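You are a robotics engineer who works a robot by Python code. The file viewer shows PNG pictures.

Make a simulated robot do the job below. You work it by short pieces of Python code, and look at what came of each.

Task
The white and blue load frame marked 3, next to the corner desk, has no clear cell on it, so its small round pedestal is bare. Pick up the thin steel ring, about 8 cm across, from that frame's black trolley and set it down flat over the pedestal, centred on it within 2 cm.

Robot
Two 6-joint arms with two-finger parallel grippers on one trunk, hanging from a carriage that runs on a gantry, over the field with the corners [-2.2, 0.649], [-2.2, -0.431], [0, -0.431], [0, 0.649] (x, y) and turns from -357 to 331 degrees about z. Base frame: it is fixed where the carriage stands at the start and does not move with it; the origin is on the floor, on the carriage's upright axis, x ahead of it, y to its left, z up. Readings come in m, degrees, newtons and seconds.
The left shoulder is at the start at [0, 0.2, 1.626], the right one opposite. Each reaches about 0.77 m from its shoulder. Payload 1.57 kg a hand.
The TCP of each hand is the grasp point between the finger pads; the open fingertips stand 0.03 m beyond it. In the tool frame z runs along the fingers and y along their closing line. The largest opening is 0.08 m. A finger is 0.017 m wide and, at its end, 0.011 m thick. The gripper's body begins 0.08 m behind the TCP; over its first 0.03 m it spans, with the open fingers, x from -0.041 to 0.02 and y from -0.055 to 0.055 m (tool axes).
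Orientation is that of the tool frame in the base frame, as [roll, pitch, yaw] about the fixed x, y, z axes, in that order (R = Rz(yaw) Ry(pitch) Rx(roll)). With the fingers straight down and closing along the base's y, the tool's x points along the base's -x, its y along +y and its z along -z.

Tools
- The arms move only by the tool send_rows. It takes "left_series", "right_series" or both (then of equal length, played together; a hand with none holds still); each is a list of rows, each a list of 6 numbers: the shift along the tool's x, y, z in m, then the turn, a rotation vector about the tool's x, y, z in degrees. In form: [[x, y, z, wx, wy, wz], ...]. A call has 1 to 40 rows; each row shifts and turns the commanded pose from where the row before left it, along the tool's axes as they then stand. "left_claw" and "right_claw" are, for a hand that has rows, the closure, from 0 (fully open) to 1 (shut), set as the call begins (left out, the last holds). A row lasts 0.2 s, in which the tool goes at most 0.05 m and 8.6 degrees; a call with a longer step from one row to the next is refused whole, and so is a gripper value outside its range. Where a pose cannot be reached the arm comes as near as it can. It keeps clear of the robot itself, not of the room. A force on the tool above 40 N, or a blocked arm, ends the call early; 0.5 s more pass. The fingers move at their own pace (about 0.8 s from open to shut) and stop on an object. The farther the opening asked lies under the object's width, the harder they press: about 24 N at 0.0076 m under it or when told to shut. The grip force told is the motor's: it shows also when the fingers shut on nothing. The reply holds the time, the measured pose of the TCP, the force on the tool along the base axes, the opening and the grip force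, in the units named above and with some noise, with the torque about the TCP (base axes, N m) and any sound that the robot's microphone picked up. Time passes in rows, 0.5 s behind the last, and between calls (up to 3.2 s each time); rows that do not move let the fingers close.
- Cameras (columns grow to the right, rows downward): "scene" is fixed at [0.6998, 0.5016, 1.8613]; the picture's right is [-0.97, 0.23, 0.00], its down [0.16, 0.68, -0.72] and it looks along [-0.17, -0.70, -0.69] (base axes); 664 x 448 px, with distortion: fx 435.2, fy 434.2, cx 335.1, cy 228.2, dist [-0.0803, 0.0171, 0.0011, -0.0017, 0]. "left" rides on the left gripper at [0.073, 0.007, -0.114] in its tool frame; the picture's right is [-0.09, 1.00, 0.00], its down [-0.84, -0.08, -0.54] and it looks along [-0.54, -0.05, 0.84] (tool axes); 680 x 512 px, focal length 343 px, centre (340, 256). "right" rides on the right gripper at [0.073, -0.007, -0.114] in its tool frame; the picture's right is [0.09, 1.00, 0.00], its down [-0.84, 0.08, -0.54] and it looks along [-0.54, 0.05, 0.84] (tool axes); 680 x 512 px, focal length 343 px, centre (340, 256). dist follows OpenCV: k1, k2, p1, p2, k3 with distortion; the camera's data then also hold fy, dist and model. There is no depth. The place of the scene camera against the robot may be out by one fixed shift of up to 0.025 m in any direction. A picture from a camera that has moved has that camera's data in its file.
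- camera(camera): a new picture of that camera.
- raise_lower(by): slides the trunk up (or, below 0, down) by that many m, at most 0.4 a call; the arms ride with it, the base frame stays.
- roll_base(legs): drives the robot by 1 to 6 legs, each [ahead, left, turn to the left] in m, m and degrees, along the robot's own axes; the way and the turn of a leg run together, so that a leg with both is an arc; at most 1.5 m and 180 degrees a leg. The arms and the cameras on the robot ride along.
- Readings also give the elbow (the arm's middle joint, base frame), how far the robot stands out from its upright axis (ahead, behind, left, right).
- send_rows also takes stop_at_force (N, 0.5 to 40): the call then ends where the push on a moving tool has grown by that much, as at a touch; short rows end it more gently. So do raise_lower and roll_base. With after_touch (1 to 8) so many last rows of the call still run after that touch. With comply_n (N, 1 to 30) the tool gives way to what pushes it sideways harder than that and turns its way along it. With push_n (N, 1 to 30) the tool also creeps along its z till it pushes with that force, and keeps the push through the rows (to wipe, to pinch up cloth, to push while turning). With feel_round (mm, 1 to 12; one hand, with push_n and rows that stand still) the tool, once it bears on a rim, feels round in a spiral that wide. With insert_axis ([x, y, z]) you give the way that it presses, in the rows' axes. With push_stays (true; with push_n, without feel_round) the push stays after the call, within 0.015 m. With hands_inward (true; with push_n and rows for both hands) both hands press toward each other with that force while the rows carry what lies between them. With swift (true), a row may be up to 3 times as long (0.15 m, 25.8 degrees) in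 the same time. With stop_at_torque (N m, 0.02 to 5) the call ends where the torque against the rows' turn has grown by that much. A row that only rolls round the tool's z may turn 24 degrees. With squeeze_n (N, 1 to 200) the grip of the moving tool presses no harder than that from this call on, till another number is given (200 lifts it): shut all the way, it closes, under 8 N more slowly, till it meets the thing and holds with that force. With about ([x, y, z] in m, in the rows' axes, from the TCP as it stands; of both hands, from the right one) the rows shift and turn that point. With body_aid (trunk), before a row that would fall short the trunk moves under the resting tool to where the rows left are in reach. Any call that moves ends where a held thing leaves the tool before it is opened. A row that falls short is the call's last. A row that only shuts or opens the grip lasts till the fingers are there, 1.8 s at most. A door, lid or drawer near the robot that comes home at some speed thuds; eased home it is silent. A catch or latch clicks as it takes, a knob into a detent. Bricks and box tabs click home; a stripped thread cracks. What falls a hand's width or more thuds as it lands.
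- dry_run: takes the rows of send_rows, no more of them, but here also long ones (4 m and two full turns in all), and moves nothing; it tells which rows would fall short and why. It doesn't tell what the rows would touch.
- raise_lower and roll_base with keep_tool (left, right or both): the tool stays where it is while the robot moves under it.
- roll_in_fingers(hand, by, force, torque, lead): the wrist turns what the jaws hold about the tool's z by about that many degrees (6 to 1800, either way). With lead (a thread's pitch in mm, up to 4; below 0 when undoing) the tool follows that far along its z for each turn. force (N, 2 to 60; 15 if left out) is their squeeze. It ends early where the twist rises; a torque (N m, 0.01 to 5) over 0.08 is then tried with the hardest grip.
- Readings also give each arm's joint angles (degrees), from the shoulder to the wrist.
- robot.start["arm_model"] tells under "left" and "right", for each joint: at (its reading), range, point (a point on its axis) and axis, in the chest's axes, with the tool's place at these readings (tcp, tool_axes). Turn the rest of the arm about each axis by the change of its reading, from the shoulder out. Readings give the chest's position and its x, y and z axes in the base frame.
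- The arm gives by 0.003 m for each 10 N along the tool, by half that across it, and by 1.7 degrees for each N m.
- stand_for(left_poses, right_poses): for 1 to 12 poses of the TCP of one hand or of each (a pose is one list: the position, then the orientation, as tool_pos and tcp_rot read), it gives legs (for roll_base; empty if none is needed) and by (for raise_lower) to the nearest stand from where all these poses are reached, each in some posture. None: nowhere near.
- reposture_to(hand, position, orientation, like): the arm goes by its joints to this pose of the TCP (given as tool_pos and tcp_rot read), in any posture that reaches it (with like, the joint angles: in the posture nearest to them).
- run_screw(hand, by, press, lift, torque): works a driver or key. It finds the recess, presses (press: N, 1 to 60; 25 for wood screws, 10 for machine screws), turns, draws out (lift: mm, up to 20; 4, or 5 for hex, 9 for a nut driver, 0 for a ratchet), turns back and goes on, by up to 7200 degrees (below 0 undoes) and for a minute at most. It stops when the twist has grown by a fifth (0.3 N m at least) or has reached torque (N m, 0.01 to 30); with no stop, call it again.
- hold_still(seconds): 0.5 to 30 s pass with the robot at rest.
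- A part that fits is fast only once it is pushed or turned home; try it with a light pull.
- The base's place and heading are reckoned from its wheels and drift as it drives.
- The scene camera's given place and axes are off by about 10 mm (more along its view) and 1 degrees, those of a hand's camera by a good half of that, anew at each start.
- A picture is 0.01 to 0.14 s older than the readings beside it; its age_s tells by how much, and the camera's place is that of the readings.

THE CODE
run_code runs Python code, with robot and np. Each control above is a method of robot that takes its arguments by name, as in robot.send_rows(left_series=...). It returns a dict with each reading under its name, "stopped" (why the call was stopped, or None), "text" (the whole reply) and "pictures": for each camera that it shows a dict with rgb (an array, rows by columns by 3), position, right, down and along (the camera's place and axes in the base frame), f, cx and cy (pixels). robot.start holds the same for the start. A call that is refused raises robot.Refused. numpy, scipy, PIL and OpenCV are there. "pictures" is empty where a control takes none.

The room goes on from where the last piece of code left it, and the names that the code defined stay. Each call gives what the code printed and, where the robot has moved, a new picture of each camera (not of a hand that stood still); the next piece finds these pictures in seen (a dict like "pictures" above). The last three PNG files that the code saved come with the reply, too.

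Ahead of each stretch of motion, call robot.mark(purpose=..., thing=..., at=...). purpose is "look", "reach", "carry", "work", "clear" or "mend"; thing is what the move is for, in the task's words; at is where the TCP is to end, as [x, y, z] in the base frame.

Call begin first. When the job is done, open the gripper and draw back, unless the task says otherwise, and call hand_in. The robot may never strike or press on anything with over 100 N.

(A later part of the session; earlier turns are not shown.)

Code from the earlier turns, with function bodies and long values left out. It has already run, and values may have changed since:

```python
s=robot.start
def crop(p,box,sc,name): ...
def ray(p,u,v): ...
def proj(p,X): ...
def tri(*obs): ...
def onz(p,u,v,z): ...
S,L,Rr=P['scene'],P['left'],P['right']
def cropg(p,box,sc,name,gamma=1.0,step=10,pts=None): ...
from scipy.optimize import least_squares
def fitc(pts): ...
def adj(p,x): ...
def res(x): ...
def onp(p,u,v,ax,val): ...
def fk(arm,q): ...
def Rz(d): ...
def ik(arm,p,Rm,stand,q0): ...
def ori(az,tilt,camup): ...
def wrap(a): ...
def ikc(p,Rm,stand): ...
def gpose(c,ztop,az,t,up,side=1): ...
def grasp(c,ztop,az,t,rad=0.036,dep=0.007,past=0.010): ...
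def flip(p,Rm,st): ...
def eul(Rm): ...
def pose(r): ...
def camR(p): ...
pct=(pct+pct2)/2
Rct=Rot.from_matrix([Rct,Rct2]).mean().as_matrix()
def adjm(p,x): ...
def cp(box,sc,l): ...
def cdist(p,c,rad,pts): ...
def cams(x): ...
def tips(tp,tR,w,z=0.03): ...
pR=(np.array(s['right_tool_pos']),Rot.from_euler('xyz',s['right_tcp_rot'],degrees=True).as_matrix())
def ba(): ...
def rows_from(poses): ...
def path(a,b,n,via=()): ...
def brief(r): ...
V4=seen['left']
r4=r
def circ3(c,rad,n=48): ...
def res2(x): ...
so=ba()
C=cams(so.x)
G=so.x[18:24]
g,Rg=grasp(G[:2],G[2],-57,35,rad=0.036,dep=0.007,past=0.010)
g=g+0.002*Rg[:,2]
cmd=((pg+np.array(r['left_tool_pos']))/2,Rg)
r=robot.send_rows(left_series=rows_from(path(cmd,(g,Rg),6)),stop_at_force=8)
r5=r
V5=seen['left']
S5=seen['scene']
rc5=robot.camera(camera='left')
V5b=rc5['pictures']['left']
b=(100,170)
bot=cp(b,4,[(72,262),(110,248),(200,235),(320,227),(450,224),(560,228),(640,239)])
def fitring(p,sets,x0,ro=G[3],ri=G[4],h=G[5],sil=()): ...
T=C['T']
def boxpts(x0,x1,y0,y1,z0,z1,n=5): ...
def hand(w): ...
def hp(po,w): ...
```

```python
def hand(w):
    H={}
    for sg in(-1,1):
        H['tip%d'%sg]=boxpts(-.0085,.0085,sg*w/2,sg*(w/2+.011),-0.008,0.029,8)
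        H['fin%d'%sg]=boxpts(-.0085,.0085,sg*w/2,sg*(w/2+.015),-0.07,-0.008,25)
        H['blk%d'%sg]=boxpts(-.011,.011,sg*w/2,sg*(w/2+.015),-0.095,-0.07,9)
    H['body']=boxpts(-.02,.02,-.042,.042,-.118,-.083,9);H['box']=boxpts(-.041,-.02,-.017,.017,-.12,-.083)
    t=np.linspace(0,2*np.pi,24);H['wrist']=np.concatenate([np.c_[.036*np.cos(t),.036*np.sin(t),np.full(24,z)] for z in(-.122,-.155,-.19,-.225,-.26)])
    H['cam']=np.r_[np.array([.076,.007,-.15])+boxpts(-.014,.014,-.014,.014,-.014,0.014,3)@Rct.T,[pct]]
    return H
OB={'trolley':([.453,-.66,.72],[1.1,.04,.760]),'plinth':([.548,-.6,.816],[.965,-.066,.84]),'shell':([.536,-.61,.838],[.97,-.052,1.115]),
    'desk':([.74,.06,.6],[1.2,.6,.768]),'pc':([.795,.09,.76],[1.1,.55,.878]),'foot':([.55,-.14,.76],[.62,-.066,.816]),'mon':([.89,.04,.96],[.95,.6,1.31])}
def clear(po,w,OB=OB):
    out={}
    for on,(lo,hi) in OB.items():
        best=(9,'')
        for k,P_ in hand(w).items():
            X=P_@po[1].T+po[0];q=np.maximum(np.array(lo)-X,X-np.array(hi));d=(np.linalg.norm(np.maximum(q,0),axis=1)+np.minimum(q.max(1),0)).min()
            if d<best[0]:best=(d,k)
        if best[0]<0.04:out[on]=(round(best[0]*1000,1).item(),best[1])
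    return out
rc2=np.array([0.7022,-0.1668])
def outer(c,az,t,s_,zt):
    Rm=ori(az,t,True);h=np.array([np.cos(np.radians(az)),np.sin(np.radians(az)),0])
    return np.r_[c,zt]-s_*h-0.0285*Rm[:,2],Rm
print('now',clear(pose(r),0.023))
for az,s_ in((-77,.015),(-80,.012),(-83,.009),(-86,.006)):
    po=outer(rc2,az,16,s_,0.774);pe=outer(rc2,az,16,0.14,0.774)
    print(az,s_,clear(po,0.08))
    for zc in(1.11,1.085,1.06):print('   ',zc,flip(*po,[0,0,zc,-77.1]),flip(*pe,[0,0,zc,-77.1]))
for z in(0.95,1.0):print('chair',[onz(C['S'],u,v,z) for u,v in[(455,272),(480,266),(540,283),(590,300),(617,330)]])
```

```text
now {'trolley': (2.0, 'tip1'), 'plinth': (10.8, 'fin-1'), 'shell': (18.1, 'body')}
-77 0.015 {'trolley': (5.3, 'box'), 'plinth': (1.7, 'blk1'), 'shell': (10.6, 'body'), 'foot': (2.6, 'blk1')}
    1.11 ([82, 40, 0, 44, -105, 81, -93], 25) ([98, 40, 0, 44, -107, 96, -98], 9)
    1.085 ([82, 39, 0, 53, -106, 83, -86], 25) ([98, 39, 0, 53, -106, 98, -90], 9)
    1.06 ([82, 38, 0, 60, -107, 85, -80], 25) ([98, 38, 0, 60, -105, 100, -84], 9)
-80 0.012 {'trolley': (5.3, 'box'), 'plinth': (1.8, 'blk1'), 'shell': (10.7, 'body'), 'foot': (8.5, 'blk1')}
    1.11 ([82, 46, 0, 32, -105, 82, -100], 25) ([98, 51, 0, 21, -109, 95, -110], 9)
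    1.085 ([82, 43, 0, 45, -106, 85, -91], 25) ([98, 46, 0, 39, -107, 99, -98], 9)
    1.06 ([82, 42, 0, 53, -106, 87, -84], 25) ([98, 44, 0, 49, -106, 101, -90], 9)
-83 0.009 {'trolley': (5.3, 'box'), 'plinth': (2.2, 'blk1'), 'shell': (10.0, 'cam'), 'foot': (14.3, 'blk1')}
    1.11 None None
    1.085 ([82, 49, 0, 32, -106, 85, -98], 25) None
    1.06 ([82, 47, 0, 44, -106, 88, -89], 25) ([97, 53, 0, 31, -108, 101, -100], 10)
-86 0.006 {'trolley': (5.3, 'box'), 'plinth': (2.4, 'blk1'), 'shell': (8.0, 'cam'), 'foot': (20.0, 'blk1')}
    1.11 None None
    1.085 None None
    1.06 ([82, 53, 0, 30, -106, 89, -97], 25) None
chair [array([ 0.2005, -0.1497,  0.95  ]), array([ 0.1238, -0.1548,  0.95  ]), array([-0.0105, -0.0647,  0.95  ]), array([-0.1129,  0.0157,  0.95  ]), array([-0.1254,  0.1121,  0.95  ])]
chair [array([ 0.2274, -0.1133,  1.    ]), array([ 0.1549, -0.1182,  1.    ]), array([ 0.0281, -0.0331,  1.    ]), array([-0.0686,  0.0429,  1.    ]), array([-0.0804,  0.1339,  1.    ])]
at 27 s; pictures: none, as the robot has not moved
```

```python
OB['foot']=([.57,-.115,.76],[.60,-.085,.816])
AZ=-82;TT=15.5;ZT=0.7745;DZ=0.113
pe=outer(rc2,AZ,TT,0.145,ZT);pe_hi=pe[0]+[0,0,DZ]
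p0,R0=pose(r);R0=Rg
def sm(t):t=np.clip(t,0,1);return 3*t*t-2*t**3
def trap(t,a=0.12):
    t=np.clip(t,0,1);v=1/(1-a)
    return v*t*t/(2*a) if t<a else (1-v*(1-t)**2/(2*a) if t>1-a else v*(t-a/2))
N=29;PP=[]
for i in range(N+1):
    e=sm(i/16);c1=p0-0.11*R0[:,2];p=(1-e)**2*p0+2*e*(1-e)*c1+e*e*pe_hi
    k=trap((i-4.5)/(N-4.5))
    PP.append((p,ori(-57+(AZ+57)*k,35+(TT-35)*k,False)@Rz(180*k)))
rows=rows_from(PP);print(np.linalg.norm(np.array(rows)[:,3:],axis=1).max(),np.abs(PP[-1][1]-pe[1]).max())
for i in list(range(0,10))+list(range(11,N+1,3)):print(i,PP[i][0].round(3),clear(PP[i],0.023),flip(*PP[i],[0,0,1.185,-77.1]))
print(robot.dry_run(left_series=rows)['text'])
```

```text
9.07332661815756 1.1801069500828535e-16
0 [ 0.743 -0.058  0.786] {'trolley': (2.1, 'tip-1'), 'plinth': (11.0, 'fin-1'), 'shell': (18.2, 'body')} ([84, 40, 0, 43, -126, 65, 100], 23)
1 [ 0.742 -0.057  0.787] {'trolley': (3.5, 'tip-1'), 'plinth': (11.0, 'fin-1'), 'shell': (18.9, 'fin-1')} ([84, 40, 0, 44, -126, 65, 101], 23)
2 [ 0.739 -0.052  0.791] {'trolley': (7.5, 'tip-1'), 'plinth': (10.9, 'fin-1'), 'shell': (18.8, 'fin-1')} ([85, 39, 0, 47, -127, 67, 102], 22)
3 [ 0.734 -0.045  0.797] {'trolley': (13.6, 'tip-1'), 'plinth': (10.7, 'fin-1'), 'shell': (18.5, 'fin-1')} ([86, 37, 0, 52, -127, 69, 104], 21)
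4 [ 0.728 -0.037  0.805] {'trolley': (21.4, 'tip-1'), 'plinth': (11.3, 'tip-1'), 'shell': (17.8, 'fin-1')} ([87, 36, 0, 57, -128, 72, 106], 20)
5 [ 0.722 -0.028  0.814] {'trolley': (30.4, 'tip-1'), 'plinth': (10.2, 'tip-1'), 'shell': (16.7, 'fin-1')} ([88, 34, 0, 61, -128, 76, 107], 19)
6 [ 0.715 -0.019  0.824] {'trolley': (39.4, 'tip-1'), 'plinth': (11.0, 'tip-1'), 'shell': (16.9, 'tip-1')} ([89, 33, 0, 65, -128, 79, 106], 18)
7 [ 0.709 -0.012  0.834] {'plinth': (19.3, 'tip-1'), 'shell': (15.8, 'tip-1')} ([91, 33, 0, 69, -127, 82, 101], 16)
8 [ 0.702 -0.005  0.845] {'plinth': (27.2, 'tip-1'), 'shell': (15.4, 'tip-1')} ([92, 32, 0, 71, -126, 85, 92], 15)
9 [0.697 0.    0.855] {'plinth': (33.8, 'tip-1'), 'shell': (19.8, 'tip-1')} ([94, 32, 0, 73, -124, 87, 84], 13)
11 [0.687 0.005 0.873] {'shell': (28.8, 'tip-1')} ([95, 33, 0, 75, -122, 91, 68], 12)
14 [0.68  0.005 0.891] {'shell': (23.6, 'tip1')} ([97, 34, 0, 75, -118, 95, 42], 10)
17 [0.678 0.004 0.895] {'shell': (19.3, 'tip1')} ([97, 36, 0, 70, -114, 96, 12], 10)
20 [0.678 0.004 0.895] {'shell': (19.3, 'tip1')} ([98, 39, 0, 62, -111, 98, -19], 9)
23 [0.678 0.004 0.895] {'shell': (19.8, 'tip1')} ([98, 42, 0, 53, -109, 99, -50], 9)
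26 [0.678 0.004 0.895] {'shell': (21.4, 'tip1')} ([98, 47, 0, 40, -108, 100, -83], 9)
29 [0.678 0.004 0.895] {'shell': (22.9, 'tip1')} ([98, 52, 0, 30, -108, 100, -102], 9)
every row is in reach
at 27 s; pictures: scene
```

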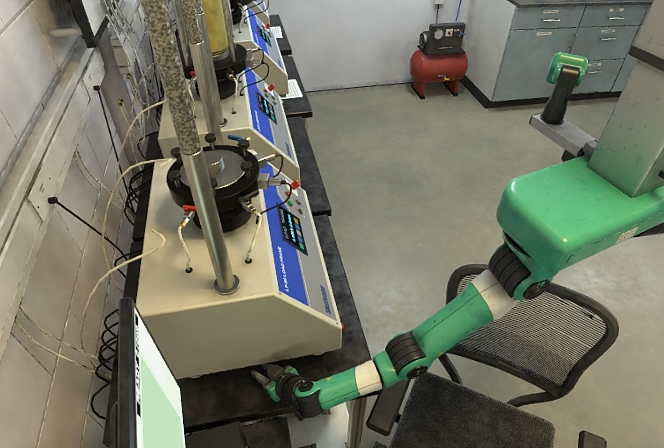

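```python
N=31;PP=[];pe_hi=pe[0]+[0,0,0.125]
for i in range(N+1):
    e=sm(i/16);c1=p0-0.115*R0[:,2];p=(1-e)**2*p0+2*e*(1-e)*c1+e*e*pe_hi
    k=trap((i-4.5)/(N-4.5))
    PP.append((p,ori(-57+(AZ+57)*k,35+(TT-35)*k,False)@Rz(180*k)))
rows=rows_from(PP);print(np.linalg.norm(np.array(rows)[:,3:],axis=1).max(),min(min([v[0] for v in clear(q,0.023).values()]) for q in PP[3:]))
robot.mark(purpose='mend',thing='thin steel ring, shifted far under the frame',at=(pe_hi-[0,0,0.11]).tolist())
r=robot.send_rows(left_series=rows);brief(r)
if r['stopped'] is None and np.linalg.norm(pose(r)[0]-pe_hi)<0.006:
    r=robot.raise_lower(by=-0.11);brief(r)
print(pe[0],eul(pe[1]))
```

```text
8.39251861638203 9.6
{'stopped': None, 'time': 33.7, 'left_tool_pos': [0.679, 0.0044, 0.9078], 'left_tcp_rot': [-179.6, -74.5, -82.6], 'left_ft_force': [0.1, -0.4, 0.0], 'left_grip_width': 0.0229, 'left_finger_force': 0.0, 'left_joint angles': [98.1, 50.5, 0.0, 35.1, -106.8, 101.5, -97.9], 'chest position': [0.0001, -0.0002, 1.1852]}
{'stopped': None, 'time': 35.4, 'left_tool_pos': [0.6785, 0.0051, 0.799], 'left_tcp_rot': [-179.6, -74.6, -82.5], 'left_ft_force': [0.9, 0.7, 0.0], 'left_grip_width': 0.0229, 'left_finger_force': 0.1, 'left_joint angles': [98.2, 50.5, 0.0, 35.5, -106.8, 101.6, -97.6], 'chest position': [-0.0011, 0.0017, 1.0758]}
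[0.67819772 0.00398507 0.78211629] [-179.99999999999994, -74.50000000000001, -82.00000000000004]
at 35 s; pictures: scene, right, left
```

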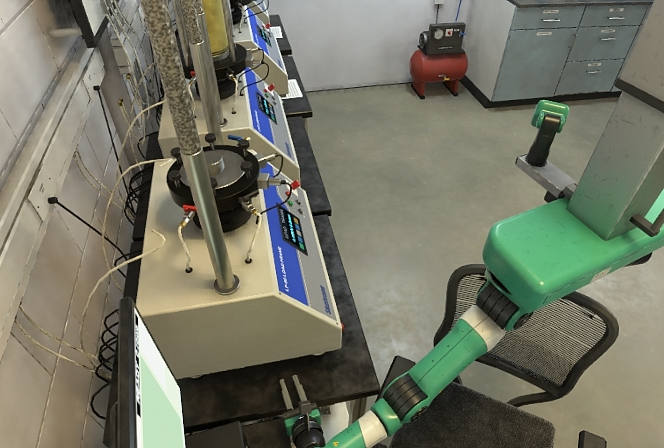

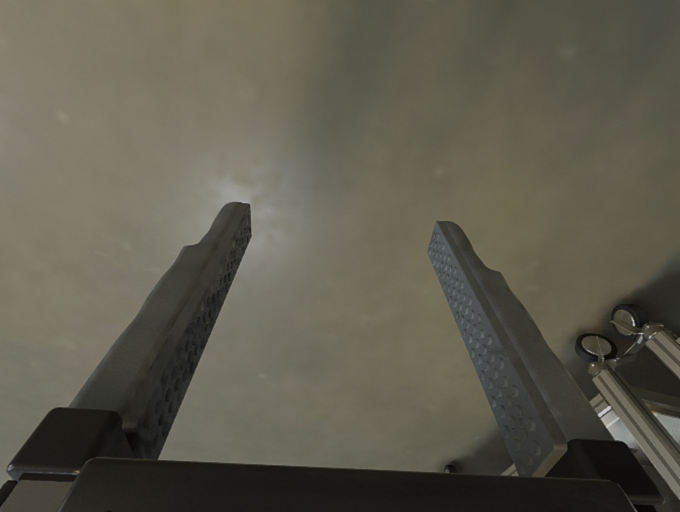

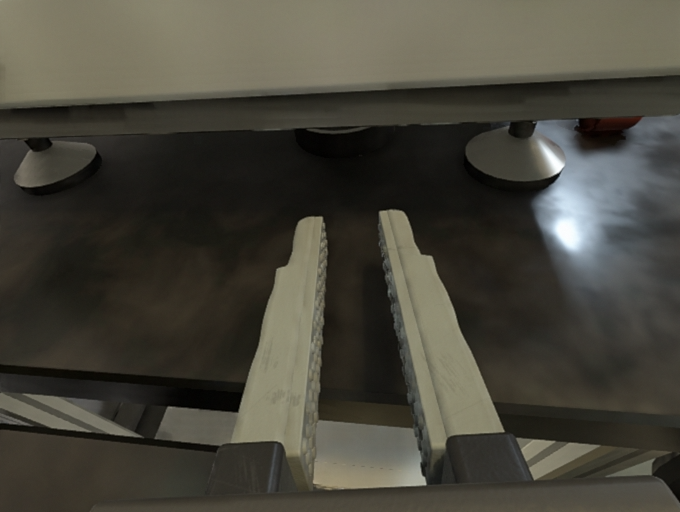

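```python
V6=seen['left'];S6=seen['scene'];r6=r;C['V6']=adjm(V6,so.x[6:12])
ims=[robot.camera(camera='left')['pictures']['left'] for _ in range(5)]
print([i['position'] for i in ims],V6['position'])
V6a=dict(V6);V6a['rgb']=np.mean([i['rgb'] for i in ims],0)
c=np.r_[rc2,0.7796]
edge=np.array([[x,-.066,.816] for x in np.arange(.56,.9,.01)]+[[x,-.053,.839] for x in np.arange(.56,.9,.01)])
cropg(V6a,(280,100,420,175),8,'a.png',0.45,10)
cropg(V6a,(280,80,420,175),8,'b.png',0.45,10,pts=proj(C['V6'],np.r_[circ3(c,G[3]),circ3(c-[0,0,G[5]],G[3]),edge]))
```

```text
[array([0.6605, 0.0947, 0.8996]), array([0.6605, 0.0947, 0.8996]), array([0.6605, 0.0947, 0.8996]), array([0.6605, 0.0947, 0.8996]), array([0.6605, 0.0947, 0.8996])] [0.6605 0.0947 0.8996]
at 35 s; pictures: a.png, b.png
```

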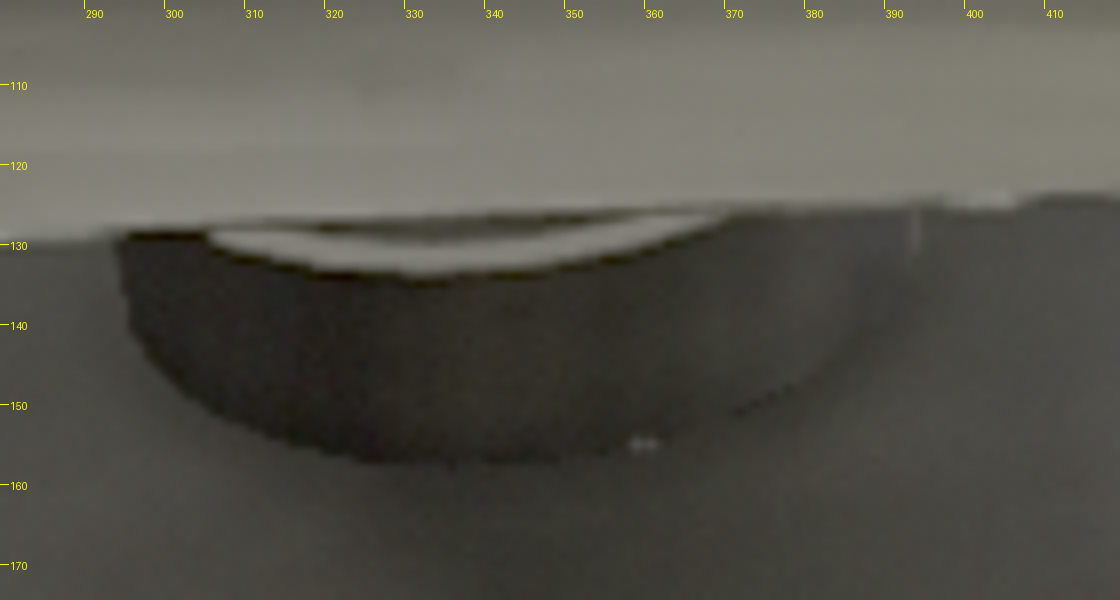

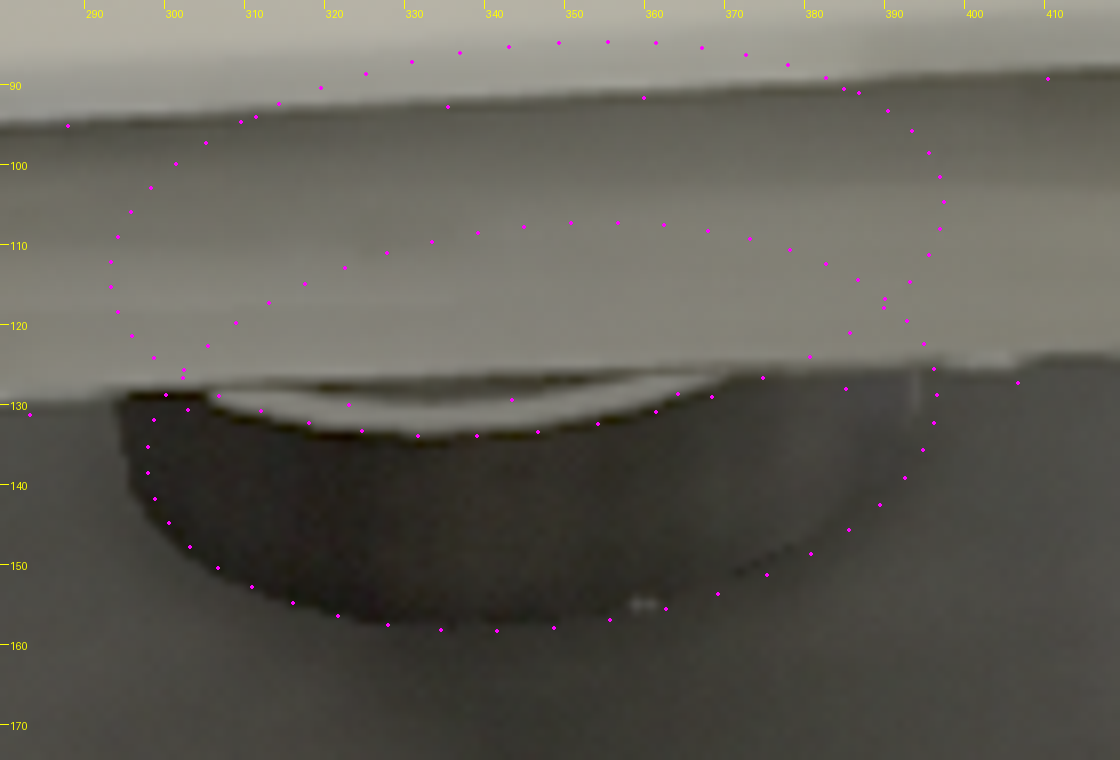

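```python
rc2=np.array([0.7032,-0.167])
pa=outer(rc2,AZ,TT,0.04,0.775);po=outer(rc2,AZ,TT,0.010,0.775)
robot.mark(purpose='mend',thing='thin steel ring, to draw it out from under the frame',at=po[0].tolist())
cur=(pose(r)[0],pe[1])
PP=path(cur,pa,8,via=[outer(rc2,AZ,TT,0.12,0.775)[0]])
for q in PP[::2]:print(clear(q,0.08))
r=robot.send_rows(left_series=rows_from(PP),left_claw=0.0,stop_at_force=5);brief(r);print(pa[0])
```

```text
{'trolley': (23.1, 'tip1'), 'plinth': (37.9, 'tip1'), 'desk': (36.2, 'fin-1')}
{'trolley': (18.3, 'tip1'), 'plinth': (32.6, 'tip1'), 'desk': (34.3, 'fin-1')}
{'trolley': (10.8, 'tip1'), 'plinth': (26.5, 'tip1'), 'desk': (32.7, 'blk-1')}
{'trolley': (5.7, 'box'), 'plinth': (18.3, 'fin1'), 'shell': (35.7, 'fin1'), 'desk': (38.9, 'body'), 'foot': (35.8, 'fin1')}
{'trolley': (5.3, 'box'), 'plinth': (12.4, 'fin1'), 'shell': (24.3, 'body'), 'foot': (35.8, 'fin1')}
{'stopped': None, 'time': 40.2, 'left_tool_pos': [0.6905, -0.0994, 0.7792], 'left_tcp_rot': [-179.6, -74.6, -82.4], 'left_ft_force': [0.3, -0.7, -0.1], 'left_grip_width': 0.0799, 'left_finger_force': 0.2, 'left_joint angles': [85.8, 45.7, 0.0, 40.5, -105.5, 89.8, -93.9], 'chest position': [-0.001, 0.0012, 1.0763]}
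[ 0.6938109  -0.10019308  0.78261629]
at 40 s; pictures: scene, left
```

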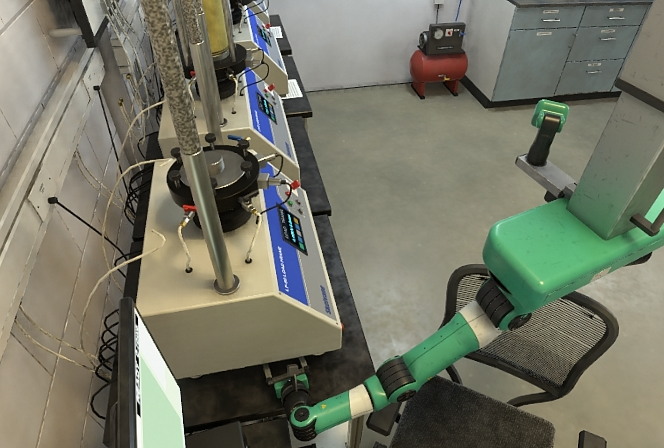

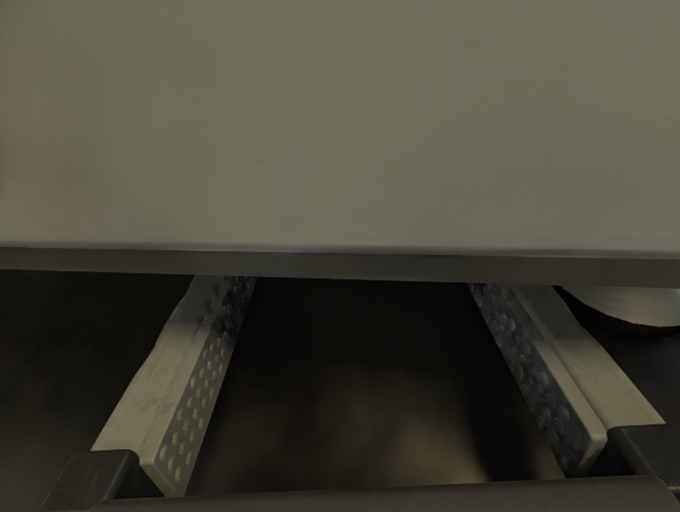

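```python
V7=seen['left'];C['V7']=adjm(V7,so.x[6:12])
def pose_cam(V):
    Rt=camR(V)@Rct.T;return np.array(V['position'])-Rt@np.array([.073,.007,-.114]),Rt
for V,rr in((V4,r4),(V5,r5),(V6,r6),(V7,r)):print(pose_cam(V)[0].round(4),rr['left_tool_pos'],(np.array(rr['chest axes']).T@fk('left',rr['left_joint angles'])[0]+rr['chest position']).round(4))
print([onp(C['V7'],u,v,2,0.817) for u,v in[(10,269),(340,279),(670,288)]],[onp(C['V7'],u,v,2,0.84) for u,v in[(10,247),(340,254),(670,259)]])
print(r['text'])
```

```text
[ 0.7107 -0.0055  0.8329] [0.7109, -0.0051, 0.8331] [ 0.7101 -0.0055  0.8313]
[ 0.7431 -0.0572  0.7879] [0.743, -0.0583, 0.7857] [ 0.7429 -0.0575  0.7858]
[0.6798 0.0063 0.7987] [0.6785, 0.0051, 0.799] [0.6777 0.0071 0.7988]
[ 0.6925 -0.0998  0.7805] [0.6905, -0.0994, 0.7792] [ 0.6903 -0.0975  0.7797]
[array([ 0.7823, -0.0671,  0.817 ]), array([ 0.6913, -0.0669,  0.817 ]), array([ 0.6221, -0.0669,  0.817 ])] [array([ 0.7499, -0.0546,  0.84  ]), array([ 0.6879, -0.0543,  0.84  ]), array([ 0.6406, -0.0545,  0.84  ])]
time: 40.2
left_tool_pos: [0.6905, -0.0994, 0.7792]
left_tcp_rot: [-179.6, -74.6, -82.4]
left_ft_force: [0.3, -0.7, -0.1]
left_ft_torque: [0.0, -0.04, 0.01]
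left_grip_width: 0.0799
left_finger_force: 0.2
left_joint angles: [85.8, 45.7, 0.0, 40.5, -105.5, 89.8, -93.9]
left_elbow: [0.4293, 0.0811, 0.8879]
right_tool_pos: [-0.2102, -0.4071, 0.4512]
right_tcp_rot: [180.0, 0.0, 102.8]
right_ft_force: [-0.2, 0.3, 1.5]
right_ft_torque: [-0.04, 0.04, 0.02]
right_grip_width: 0.08
right_finger_force: 0.1
right_joint angles: [15.5, 31.7, 0.0, 24.1, 0.0, -55.7, -15.5]
right_elbow: [-0.1995, -0.2313, 0.8382]
left joints allow a turn about the tool's z of: [70.0, -260.0]
trunk travel left (down, up): [-0.075, 0.561]
robot x, y, heading: [-0.0002, -0.0025, -77.2]
stands out: [0.395, 0.094, 0.715, 0.351]
chest position: [-0.001, 0.0012, 1.0763]
chest axes: [[0.2234, -0.9747, 0.0001], [0.9747, 0.2234, 0.0], [0.0, 0.0, 1.0]]
at 40 s; pictures: none, as the robot has not moved
```

```python
po=outer(rc2,AZ,TT,0.009,0.775)
cur=(np.array([0.6918,-0.0997,0.7805]),pe[1])
r=robot.send_rows(left_series=rows_from(path(cur,po,8,via=[outer(rc2,AZ,TT,0.028,0.775)[0]])),stop_at_force=5);brief(r);print(po[0],r['left_ft_torque'])
if r['stopped'] is None:
    r=robot.send_rows(left_series=[[0]*6],left_claw=0.15,squeeze_n=12);brief(r);print(r['left_ft_torque'])
```

```text
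{'stopped': None, 'time': 42.3, 'left_tool_pos': [0.6992, -0.1318, 0.7818], 'left_tcp_rot': [-179.7, -74.6, -82.4], 'left_ft_force': [-0.8, 1.2, -0.9], 'left_grip_width': 0.0799, 'left_finger_force': 0.0, 'left_joint angles': [81.7, 47.5, 0.0, 37.7, -105.2, 85.7, -93.8], 'chest position': [-0.0012, 0.0018, 1.0763]}
[ 0.69812527 -0.13089139  0.78261629] [-0.05, -0.03, -0.06]
{'stopped': None, 'time': 43.3, 'left_tool_pos': [0.6989, -0.1322, 0.7819], 'left_tcp_rot': [179.8, -74.8, -82.4], 'left_ft_force': [1.2, 1.1, -0.6], 'left_grip_width': 0.0715, 'left_finger_force': 12.0, 'left_joint angles': [81.7, 47.9, 0.0, 36.6, -104.9, 85.9, -94.5], 'chest position': [-0.001, 0.0016, 1.0763]}
[-0.09, 0.0, -0.15]
at 43 s; pictures: scene, left
```

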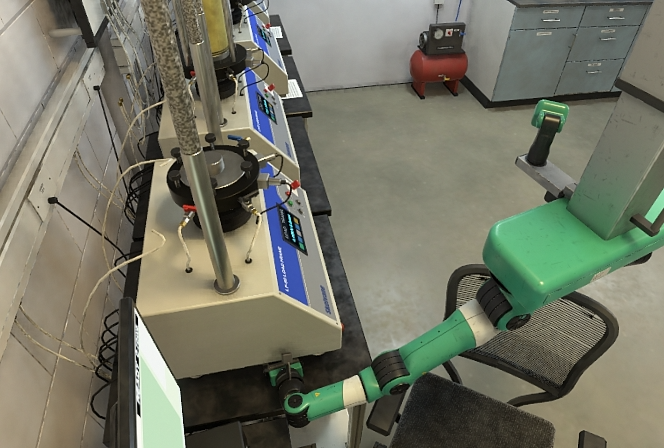

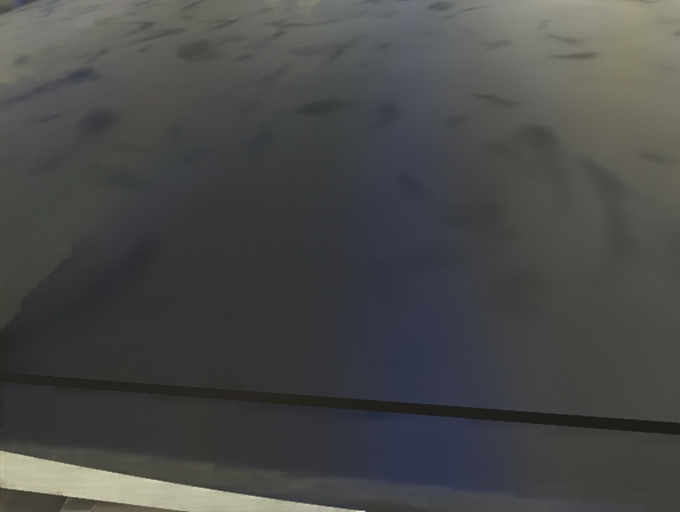

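```python
pout=(np.array([0.672,0.008,0.7826]),po[1])
robot.mark(purpose='mend',thing='thin steel ring, drawn out from under the frame',at=pout[0].tolist())
r=robot.send_rows(left_series=rows_from(path(po,pout,15)));brief(r);print(r['left_ft_torque'])
```

```text
{'stopped': None, 'time': 46.8, 'left_tool_pos': [0.6743, 0.0061, 0.7819], 'left_tcp_rot': [-179.4, -74.7, -82.8], 'left_ft_force': [-0.1, -0.7, -0.1], 'left_grip_width': 0.0714, 'left_finger_force': 11.9, 'left_joint angles': [98.5, 51.0, 0.0, 30.0, -107.5, 100.6, -102.6], 'chest position': [-0.0012, 0.0013, 1.0763]}
[-0.01, -0.09, 0.01]
at 47 s; pictures: scene, left
```

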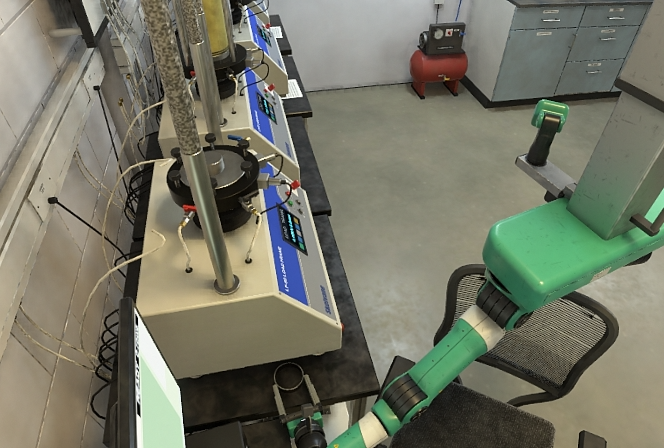

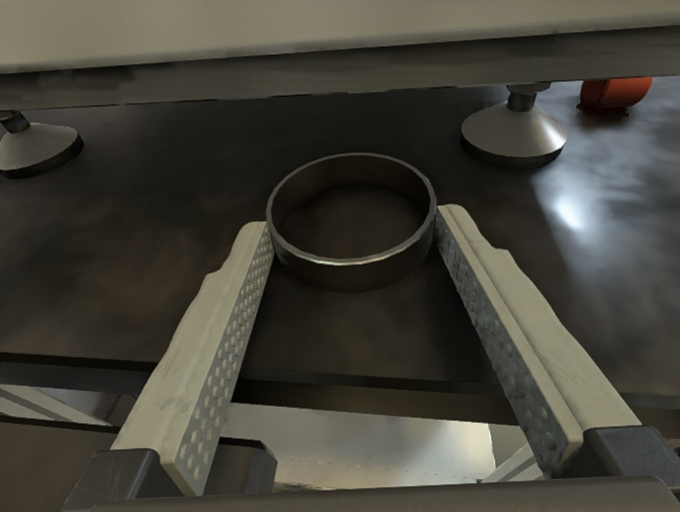

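```python
V8=seen['left'];S8=seen['scene'];r8=r;C['V8']=adjm(V8,so.x[6:12])
def avgpic(n=5,cam='left'):
    ims=[robot.camera(camera=cam)['pictures'][cam] for _ in range(n)];V=dict(ims[-1]);V['rgb']=np.mean([i['rgb'] for i in ims],0);return V
V8a=avgpic()
cropg(V8a,(240,140,470,310),5,'a.png',0.5,10)
cropg(S8,(260,350,330,420),12,'b.png',0.6,10)
```

```text
at 47 s; pictures: a.png, b.png
```

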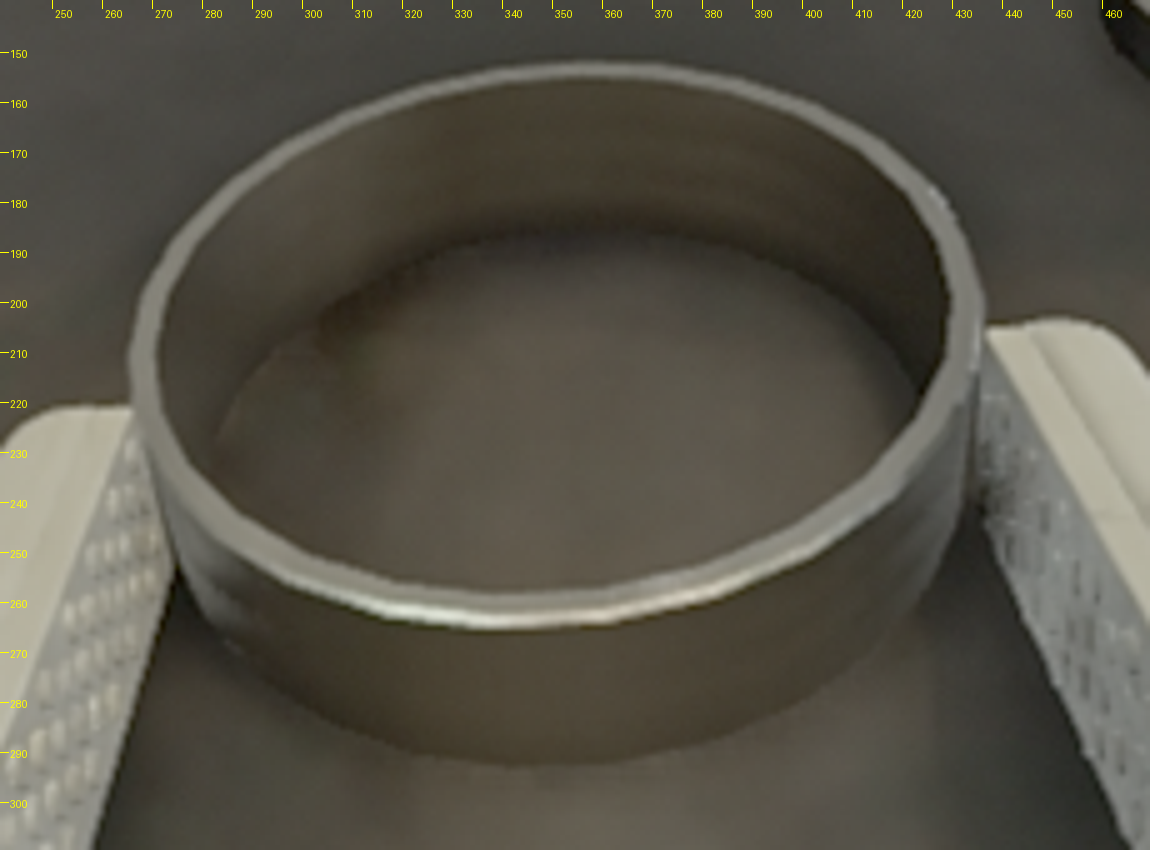

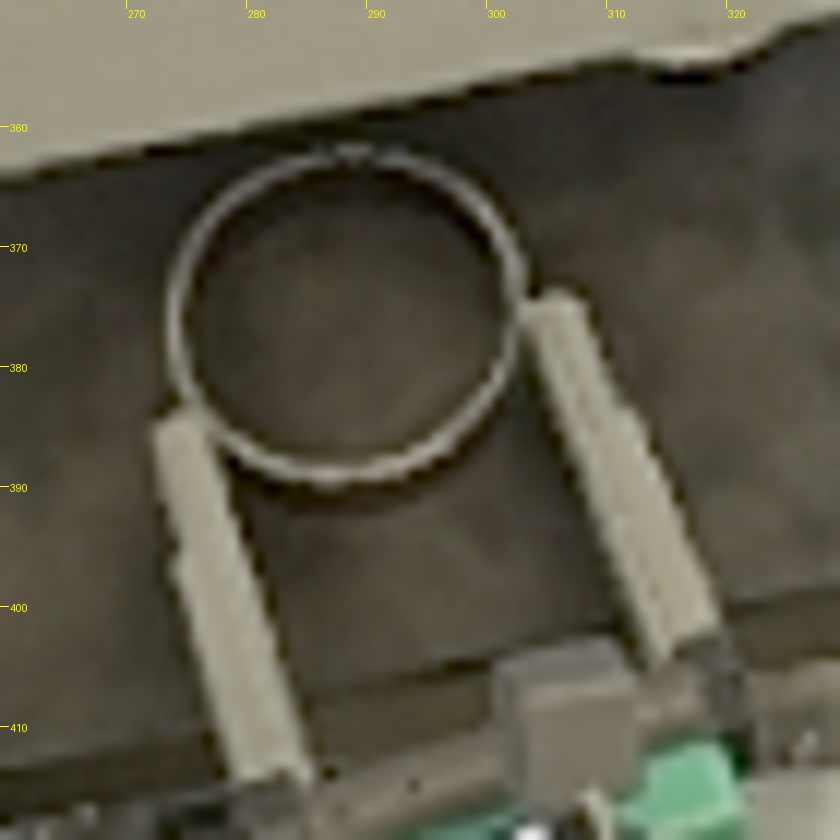

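```python
b=(240,140)
out8=cp(b,5,[(129,365),(140,300),(185,225),(270,150),(380,97),(490,68),(600,61),(720,74),(830,113),(920,172),(965,235),(985,310),(950,420),(880,503),(780,570),(660,613),(520,629),(400,620),(280,579),(190,508),(145,435)])
in8=cp(b,5,[(157,355),(200,240),(290,157),(440,95),(600,77),(760,102),(880,165),(950,300),(920,400),(830,500),(700,565),(520,594),(350,567),(230,500),(175,425)])
bot8=cp(b,5,[(235,648),(330,718),(440,755),(550,766),(680,750),(800,700)])
for z in(0.776,0.778,0.780,0.782):
    print(z,fitc([onz(C['V8'],u,v,z) for u,v in out8]),fitc([onz(C['V8'],u,v,z) for u,v in in8]),fitc([onz(C['V8'],u,v,z-0.02) for u,v in bot8]))
midS=cp((260,350),12,[(175,320),(195,240),(260,175),(350,152),(440,175),(500,230),(517,290),(495,385),(430,450),(335,473),(240,445)])
print(fitc([onz(C['S'],u,v,.78) for u,v in midS]))
print([onz(C['V8'],u,v,.7825) for u,v in cp(b,5,[(133,408),(985,328)])],[onz(C['V8'],u,v,.7665) for u,v in cp(b,5,[(175,570),(975,500)])])
print(pose_cam(V8)[0])
```

```text
0.776 (array([ 0.6813, -0.0425]), 0.0421) (array([ 0.6814, -0.0429]), 0.0389) (array([ 0.681 , -0.0417]), 0.0414)
0.778 (array([ 0.6809, -0.04  ]), 0.0413) (array([ 0.681 , -0.0404]), 0.0382) (array([ 0.6807, -0.0393]), 0.0405)
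0.78 (array([ 0.6806, -0.0376]), 0.0405) (array([ 0.6806, -0.0379]), 0.0374) (array([ 0.6804, -0.0377]), 0.0402)
0.782 (array([ 0.6802, -0.0351]), 0.0398) (array([ 0.6803, -0.0355]), 0.0367) (array([ 0.6801, -0.0353]), 0.0393)
(array([ 0.6795, -0.037 ]), 0.0377)
[array([ 0.7162, -0.0194,  0.7825]), array([ 0.641 , -0.0298,  0.7825])] [array([ 0.715 , -0.0142,  0.7665]), array([ 0.6405, -0.0244,  0.7665])]
[0.67405354 0.00790469 0.78329664]
at 47 s; pictures: none, as the robot has not moved
```

```python
cur=(np.array([0.674,0.007,0.7826]),po[1])
tip0=cur[0]+0.0285*cur[1][:,2];hh=np.array([np.cos(np.radians(AZ)),np.sin(np.radians(AZ)),0]);print(tip0)
def tp_(adv,z,t,lat=0):
    Rm=ori(AZ,t,True);return np.r_[tip0[:2],z]+adv*hh+lat*Rm[:,1]-0.0285*Rm[:,2],Rm
PP=[cur,cur]+[tp_(-0.001*sm(k),tip0[2]+(0.7738-tip0[2])*sm(k),TT+(35-TT)*sm(k)) for k in np.linspace(0,1,8)]
print(clear(tp_(0.024,0.7738,35),0.08),flip(*tp_(0.024,0.7738,35),[0,0,1.076,-77.1]))
robot.mark(purpose='reach',thing='thin steel ring',at=tp_(0.024,0.7738,35)[0].tolist())
r=robot.send_rows(left_series=rows_from(PP),left_claw=0.0);brief(r);print(PP[-1][0])
V9=avgpic();cropg(V9,(230,140,480,310),4,'a.png',0.5,10)
```

```text
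[ 0.67782218 -0.0201962   0.77498371]
{'trolley': (6.6, 'tip-1'), 'plinth': (34.7, 'tip1')} ([91, 45, 0, 61, -123, 104, -80], 11)
{'stopped': None, 'time': 49.1, 'left_tool_pos': [0.6739, 0.0051, 0.791], 'left_tcp_rot': [-179.6, -55.0, -82.2], 'left_ft_force': [0.5, -0.6, 0.1], 'left_grip_width': 0.0802, 'left_finger_force': 0.0, 'left_joint angles': [94.5, 45.7, 0.0, 59.9, -122.6, 106.3, -82.3], 'chest position': [-0.0011, 0.0013, 1.0763]}
[0.67443389 0.00391271 0.79014693]
at 49 s; pictures: scene, left, a.png
```

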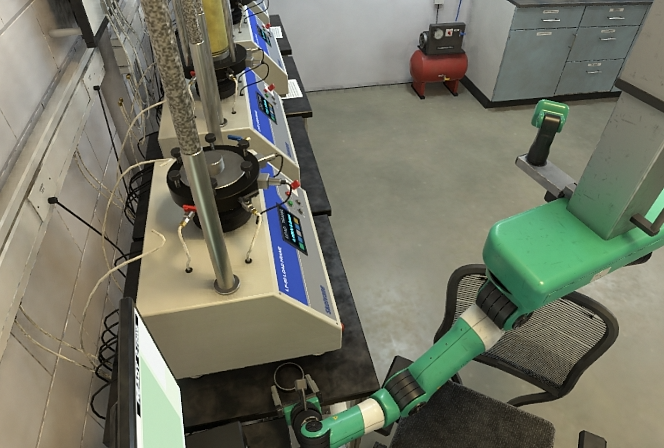

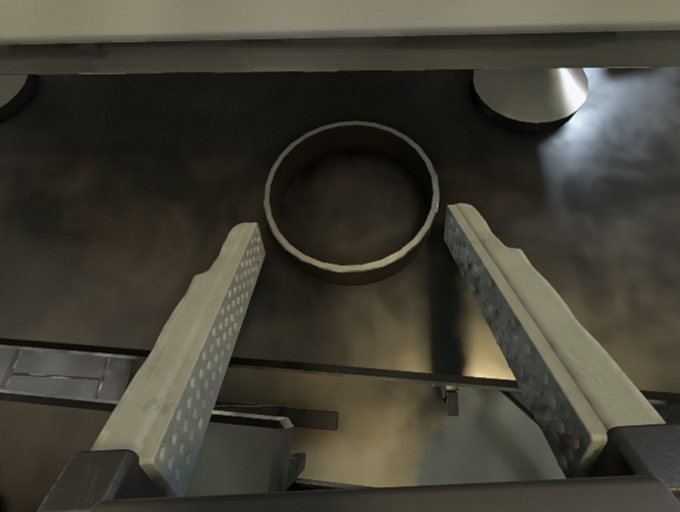

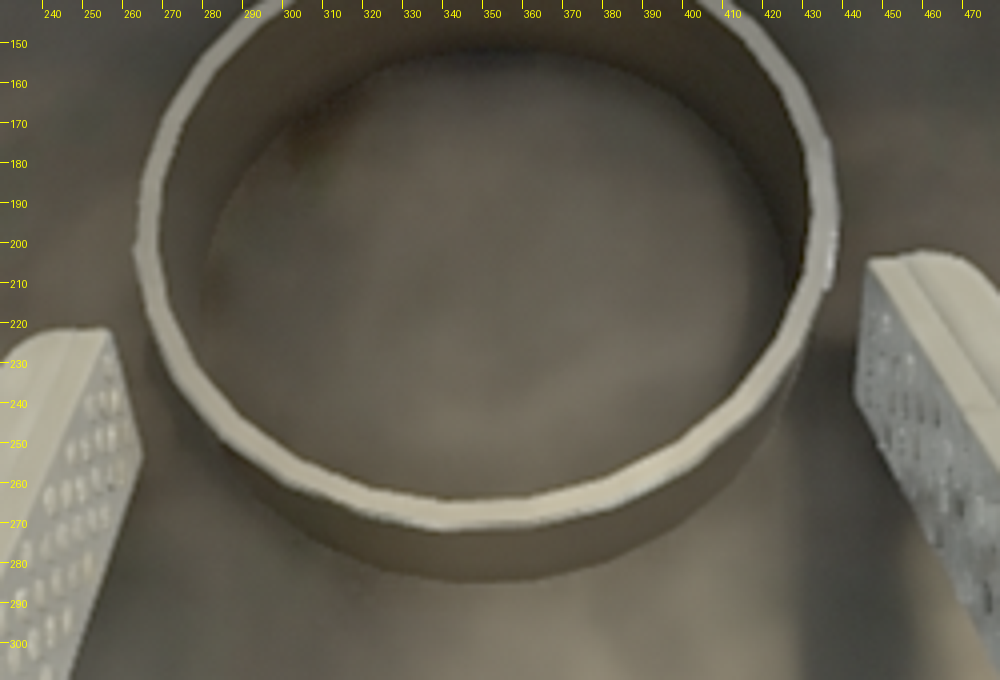

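```python
from scipy.ndimage import map_coordinates
def rimpts(V,Cv,c,rad,n=48,span=0.008):
    g_=np.asarray(V['rgb'],float).mean(2);out=[]
    for t in np.linspace(0,2*np.pi,n,endpoint=False):
        rs=np.linspace(rad-span,rad+span,65);uv=proj(Cv,np.c_[c[0]+rs*np.cos(t),c[1]+rs*np.sin(t),np.full(65,c[2])])
        v=map_coordinates(g_,[uv[:,1],uv[:,0]],order=1);w=np.clip(v-(v.max()+np.median(v))/2,0,None)
        out.append((uv*w[:,None]).sum(0)/w.sum())
    return np.array(out)
C['V9']=adjm(V9,so.x[6:12]);r9=r
pts=rimpts(V9,C['V9'],[0.6805,-0.036,0.781],0.038,span=0.005)
c9,rr9=fitc([onz(C['V9'],u,v,0.781) for u,v in pts]);print(c9,rr9)
tl,tr=[onz(C['V9'],u,v,0.7815) for u,v in cp((230,140),4,[(108,330),(868,260)])]
e=np.r_[c9,0]-(tl+tr)/2;lat=float(e@po[1][:,1]);al=float(e@hh);print('gap',np.linalg.norm(tl-tr),'lateral',lat,'along from top corner',al)
adv=al+0.005+0.010
nxt=tp_(adv-0.001,0.7735,35,np.clip(lat,-.002,.002));print(adv,nxt[0])
r=robot.send_rows(left_series=rows_from(path(PP[-1],nxt,6)));brief(r)
```

```text
[ 0.6816 -0.0373] 0.038
gap 0.08291543885188095 lateral 0.0005574979164579082 along from top corner 0.012948424462966337
0.02794842446296634 [ 0.67777149 -0.02384132  0.78984693]
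{'stopped': None, 'time': 50.8, 'left_tool_pos': [0.678, -0.0229, 0.7899], 'left_tcp_rot': [-179.5, -55.0, -82.4], 'left_ft_force': [0.1, 0.3, -0.7], 'left_grip_width': 0.0802, 'left_finger_force': 0.1, 'left_joint angles': [91.1, 44.5, 0.0, 62.3, -122.8, 104.3, -79.6], 'chest position': [-0.0012, 0.0013, 1.0763]}
at 51 s; pictures: scene, left
```

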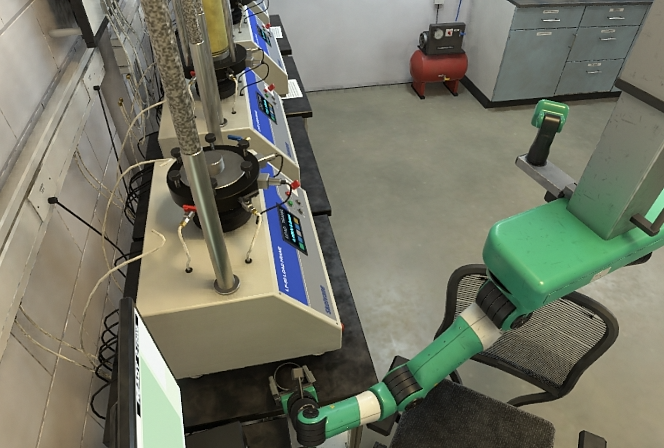

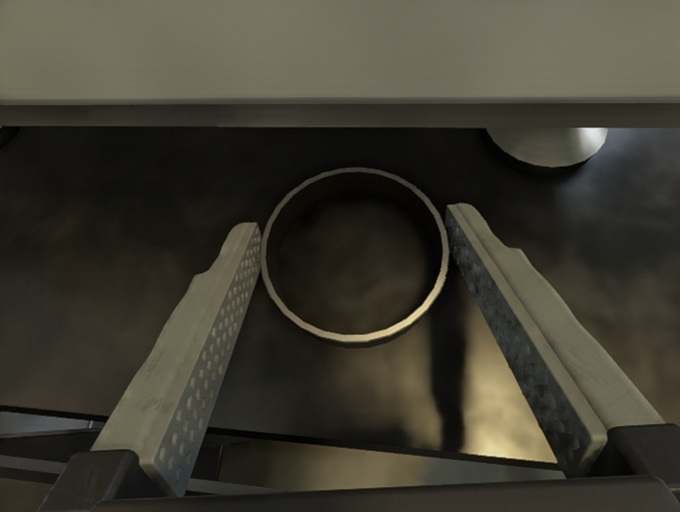

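```python
r=robot.send_rows(left_series=[[0]*6],left_claw=1.0,squeeze_n=200);brief(r)
X=so.x[26:].reshape(-1,3);zk=(X[16,2]+X[17,2])/2
k=[onz(C['S'],u,v,zk) for u,v in[(210,135.7),(243.2,142),(246,164),(211,181),(174.5,173),(175.7,150)]];pc,rk=fitc(k);print(zk,pc,rk)
print('disc',onp(C['S'],212.5,168,1,pc[1]),'ped',onp(C['S'],210.5,157.5,1,pc[1]),'col',tri((C['S'],226.5,283.5),(C['V2'],343.5,226)))
OB['col']=([.76,-.12,1.1],[.80,-.078,2]);OB['cell']=([.6,-.45,1.1],[.9,-.2,1.25])
for i,kk in enumerate(k):OB['k%d'%i]=([kk[0]-.013,kk[1]-.013,1.25],[kk[0]+.013,kk[1]+.013,zk])
Rp=ori(-52,35,True)
lift=(np.array([0.665,0.035,0.85]),ori(-60,35,True))
PL=path(nxt,lift,10,via=[nxt[0]+[0,0.004,0.02],[0.668,0.03,0.805]])
ringT=nxt[1].T@(np.r_[c9,0.78]-nxt[0]);print('ring in tool',ringT)
for q in PL:print((q[0]+q[1]@ringT).round(3),flip(*q,[0,0,1.076,-77.1]),clear(q,0.076))
up=(lift[0]+[0,0,0.4],lift[1]);over=(np.r_[pc,1.345]-Rp@ringT-0.02*np.r_[Rp[:2,2],0],Rp)
PC=path(up,over,18,via=[[0.64,-0.06,1.35],[0.67,-0.2,1.37]])
for q in PC[::2]:print((q[0]+q[1]@ringT).round(3),flip(*q,[0,0,1.476,-77.1]),clear(q,0.076))
```

```text
{'stopped': None, 'time': 51.7, 'left_tool_pos': [0.6781, -0.0229, 0.79], 'left_tcp_rot': [-179.6, -55.0, -82.4], 'left_ft_force': [0.0, -0.4, -0.3], 'left_grip_width': 0.0716, 'left_finger_force': 24.2, 'left_joint angles': [91.1, 44.5, 0.0, 62.3, -122.8, 104.3, -79.6], 'chest position': [-0.0011, 0.0013, 1.0763]}
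1.2865172431977066 [ 0.7794 -0.3254] 0.0877
disc [ 0.7797 -0.3254  1.2557] ped [ 0.7789 -0.3254  1.2846] col (array([ 0.78  , -0.0974,  1.1184]), [0.0009, 0.0009])
ring in tool [-0.00011606 -0.00191817  0.01700185]
[ 0.682 -0.037  0.78 ] ([91, 45, 0, 62, -123, 104, -80], 11) {'trolley': (6.3, 'tip-1'), 'plinth': (33.3, 'tip1')}
[ 0.682 -0.037  0.782] ([91, 44, 0, 63, -123, 104, -79], 11) {'trolley': (7.9, 'tip-1'), 'plinth': (32.0, 'tip1')}
[ 0.682 -0.035  0.786] ([92, 43, 0, 66, -123, 104, -76], 11) {'trolley': (11.8, 'tip-1'), 'plinth': (29.3, 'tip1'), 'shell': (38.7, 'fin1')}
[ 0.682 -0.029  0.79 ] ([92, 42, 0, 70, -122, 104, -73], 11) {'trolley': (16.5, 'tip-1'), 'plinth': (27.5, 'tip1'), 'shell': (37.2, 'fin1')}
[ 0.68  -0.019  0.795] ([93, 40, 0, 75, -122, 104, -70], 11) {'trolley': (21.4, 'tip-1'), 'plinth': (27.8, 'tip1'), 'shell': (37.2, 'tip1')}
[ 0.679 -0.007  0.801] ([95, 39, 0, 79, -122, 105, -66], 10) {'trolley': (27.0, 'tip-1'), 'plinth': (32.0, 'tip1'), 'shell': (38.3, 'tip1')}
[0.677 0.005 0.808] ([97, 37, 0, 83, -122, 105, -63], 10) {'trolley': (34.2, 'tip-1'), 'plinth': (38.8, 'tip1'), 'shell': (38.3, 'tip1')}
[0.675 0.015 0.817] ([98, 37, 0, 87, -122, 105, -59], 9) {'shell': (37.7, 'tip1')}
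[0.674 0.021 0.828] ([98, 36, 0, 91, -122, 106, -56], 9) {'shell': (37.4, 'tip1')}
[0.674 0.023 0.836] ([99, 36, 0, 93, -122, 106, -53], 8) {'shell': (37.5, 'tip1')}
[0.674 0.024 0.84 ] ([99, 36, 0, 94, -122, 106, -52], 8) {'shell': (37.7, 'tip1')}
[0.674 0.024 1.24 ] ([99, 36, 0, 94, -122, 106, -52], 8) {}
[0.671 0.014 1.25 ] ([98, 36, 0, 97, -122, 107, -48], 8) {}
[ 0.667 -0.014  1.274] ([94, 37, 0, 103, -123, 108, -41], 7) {}
[ 0.666 -0.057  1.303] ([87, 39, 0, 109, -127, 109, -32], 6) {}
[ 0.672 -0.112  1.327] ([78, 42, 0, 110, -133, 108, -25], 7) {}
[ 0.688 -0.171  1.342] ([69, 46, 0, 106, -142, 104, -21], 11) {}
[ 0.711 -0.227  1.349] ([61, 51, 0, 95, -149, 97, -20], 15) {}
[ 0.738 -0.272  1.349] ([56, 56, 0, 82, -154, 88, -21], 10) {}
[ 0.76  -0.302  1.346] ([54, 61, 0, 69, -156, 80, -22], 8) {}
[ 0.769 -0.312  1.345] ([53, 63, 0, 63, -157, 76, -23], 7) {}
at 52 s; pictures: scene, left
```

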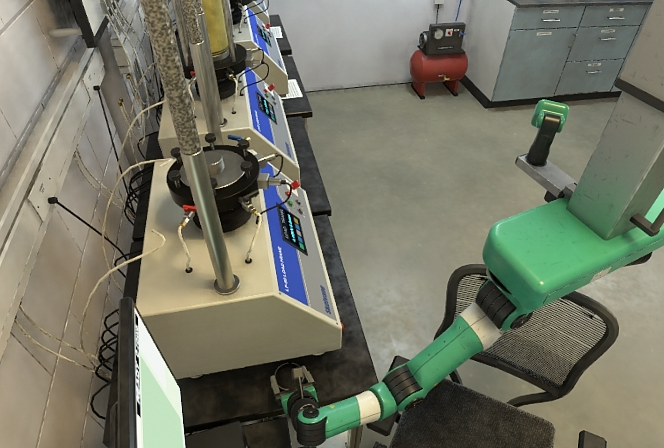

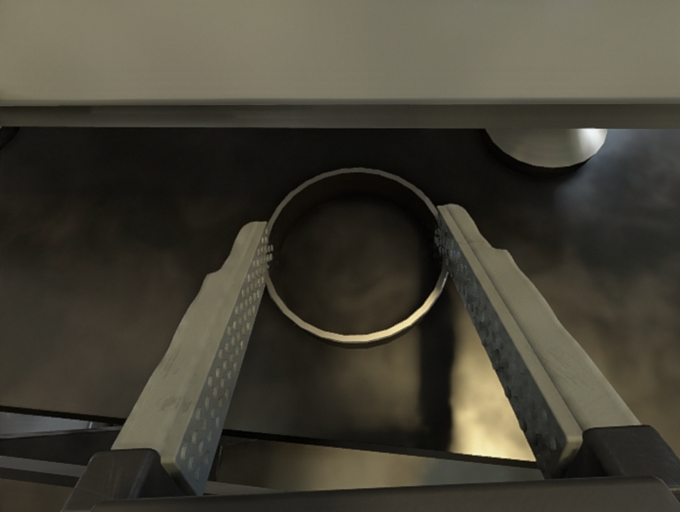

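```python
V10=seen['left']
robot.mark(purpose='carry',thing='thin steel ring',at=(np.r_[pc,1.277]-Rp@ringT).tolist())
r=robot.send_rows(left_series=rows_from(PL),squeeze_n=16);brief(r)
if r['stopped'] is None and r['left_grip_width']>0.066:
    r=robot.raise_lower(by=0.4);brief(r)
```

```text
{'stopped': None, 'time': 54.3, 'left_tool_pos': [0.6659, 0.0355, 0.8518], 'left_tcp_rot': [179.9, -55.0, -60.0], 'left_ft_force': [-0.1, 0.2, -1.0], 'left_grip_width': 0.072, 'left_finger_force': 14.4, 'left_joint angles': [98.8, 36.7, 0.0, 93.9, -122.2, 106.5, -51.5], 'chest position': [-0.0012, 0.0013, 1.0763]}
{'stopped': None, 'time': 59.2, 'left_tool_pos': [0.6653, 0.0356, 1.2506], 'left_tcp_rot': [179.9, -55.0, -60.0], 'left_ft_force': [0.1, 0.9, -0.9], 'left_grip_width': 0.072, 'left_finger_force': 15.3, 'left_joint angles': [98.8, 36.6, 0.0, 93.9, -122.2, 106.5, -51.6], 'chest position': [0.0006, 0.0007, 1.4759]}
at 59 s; pictures: scene, right, left
```

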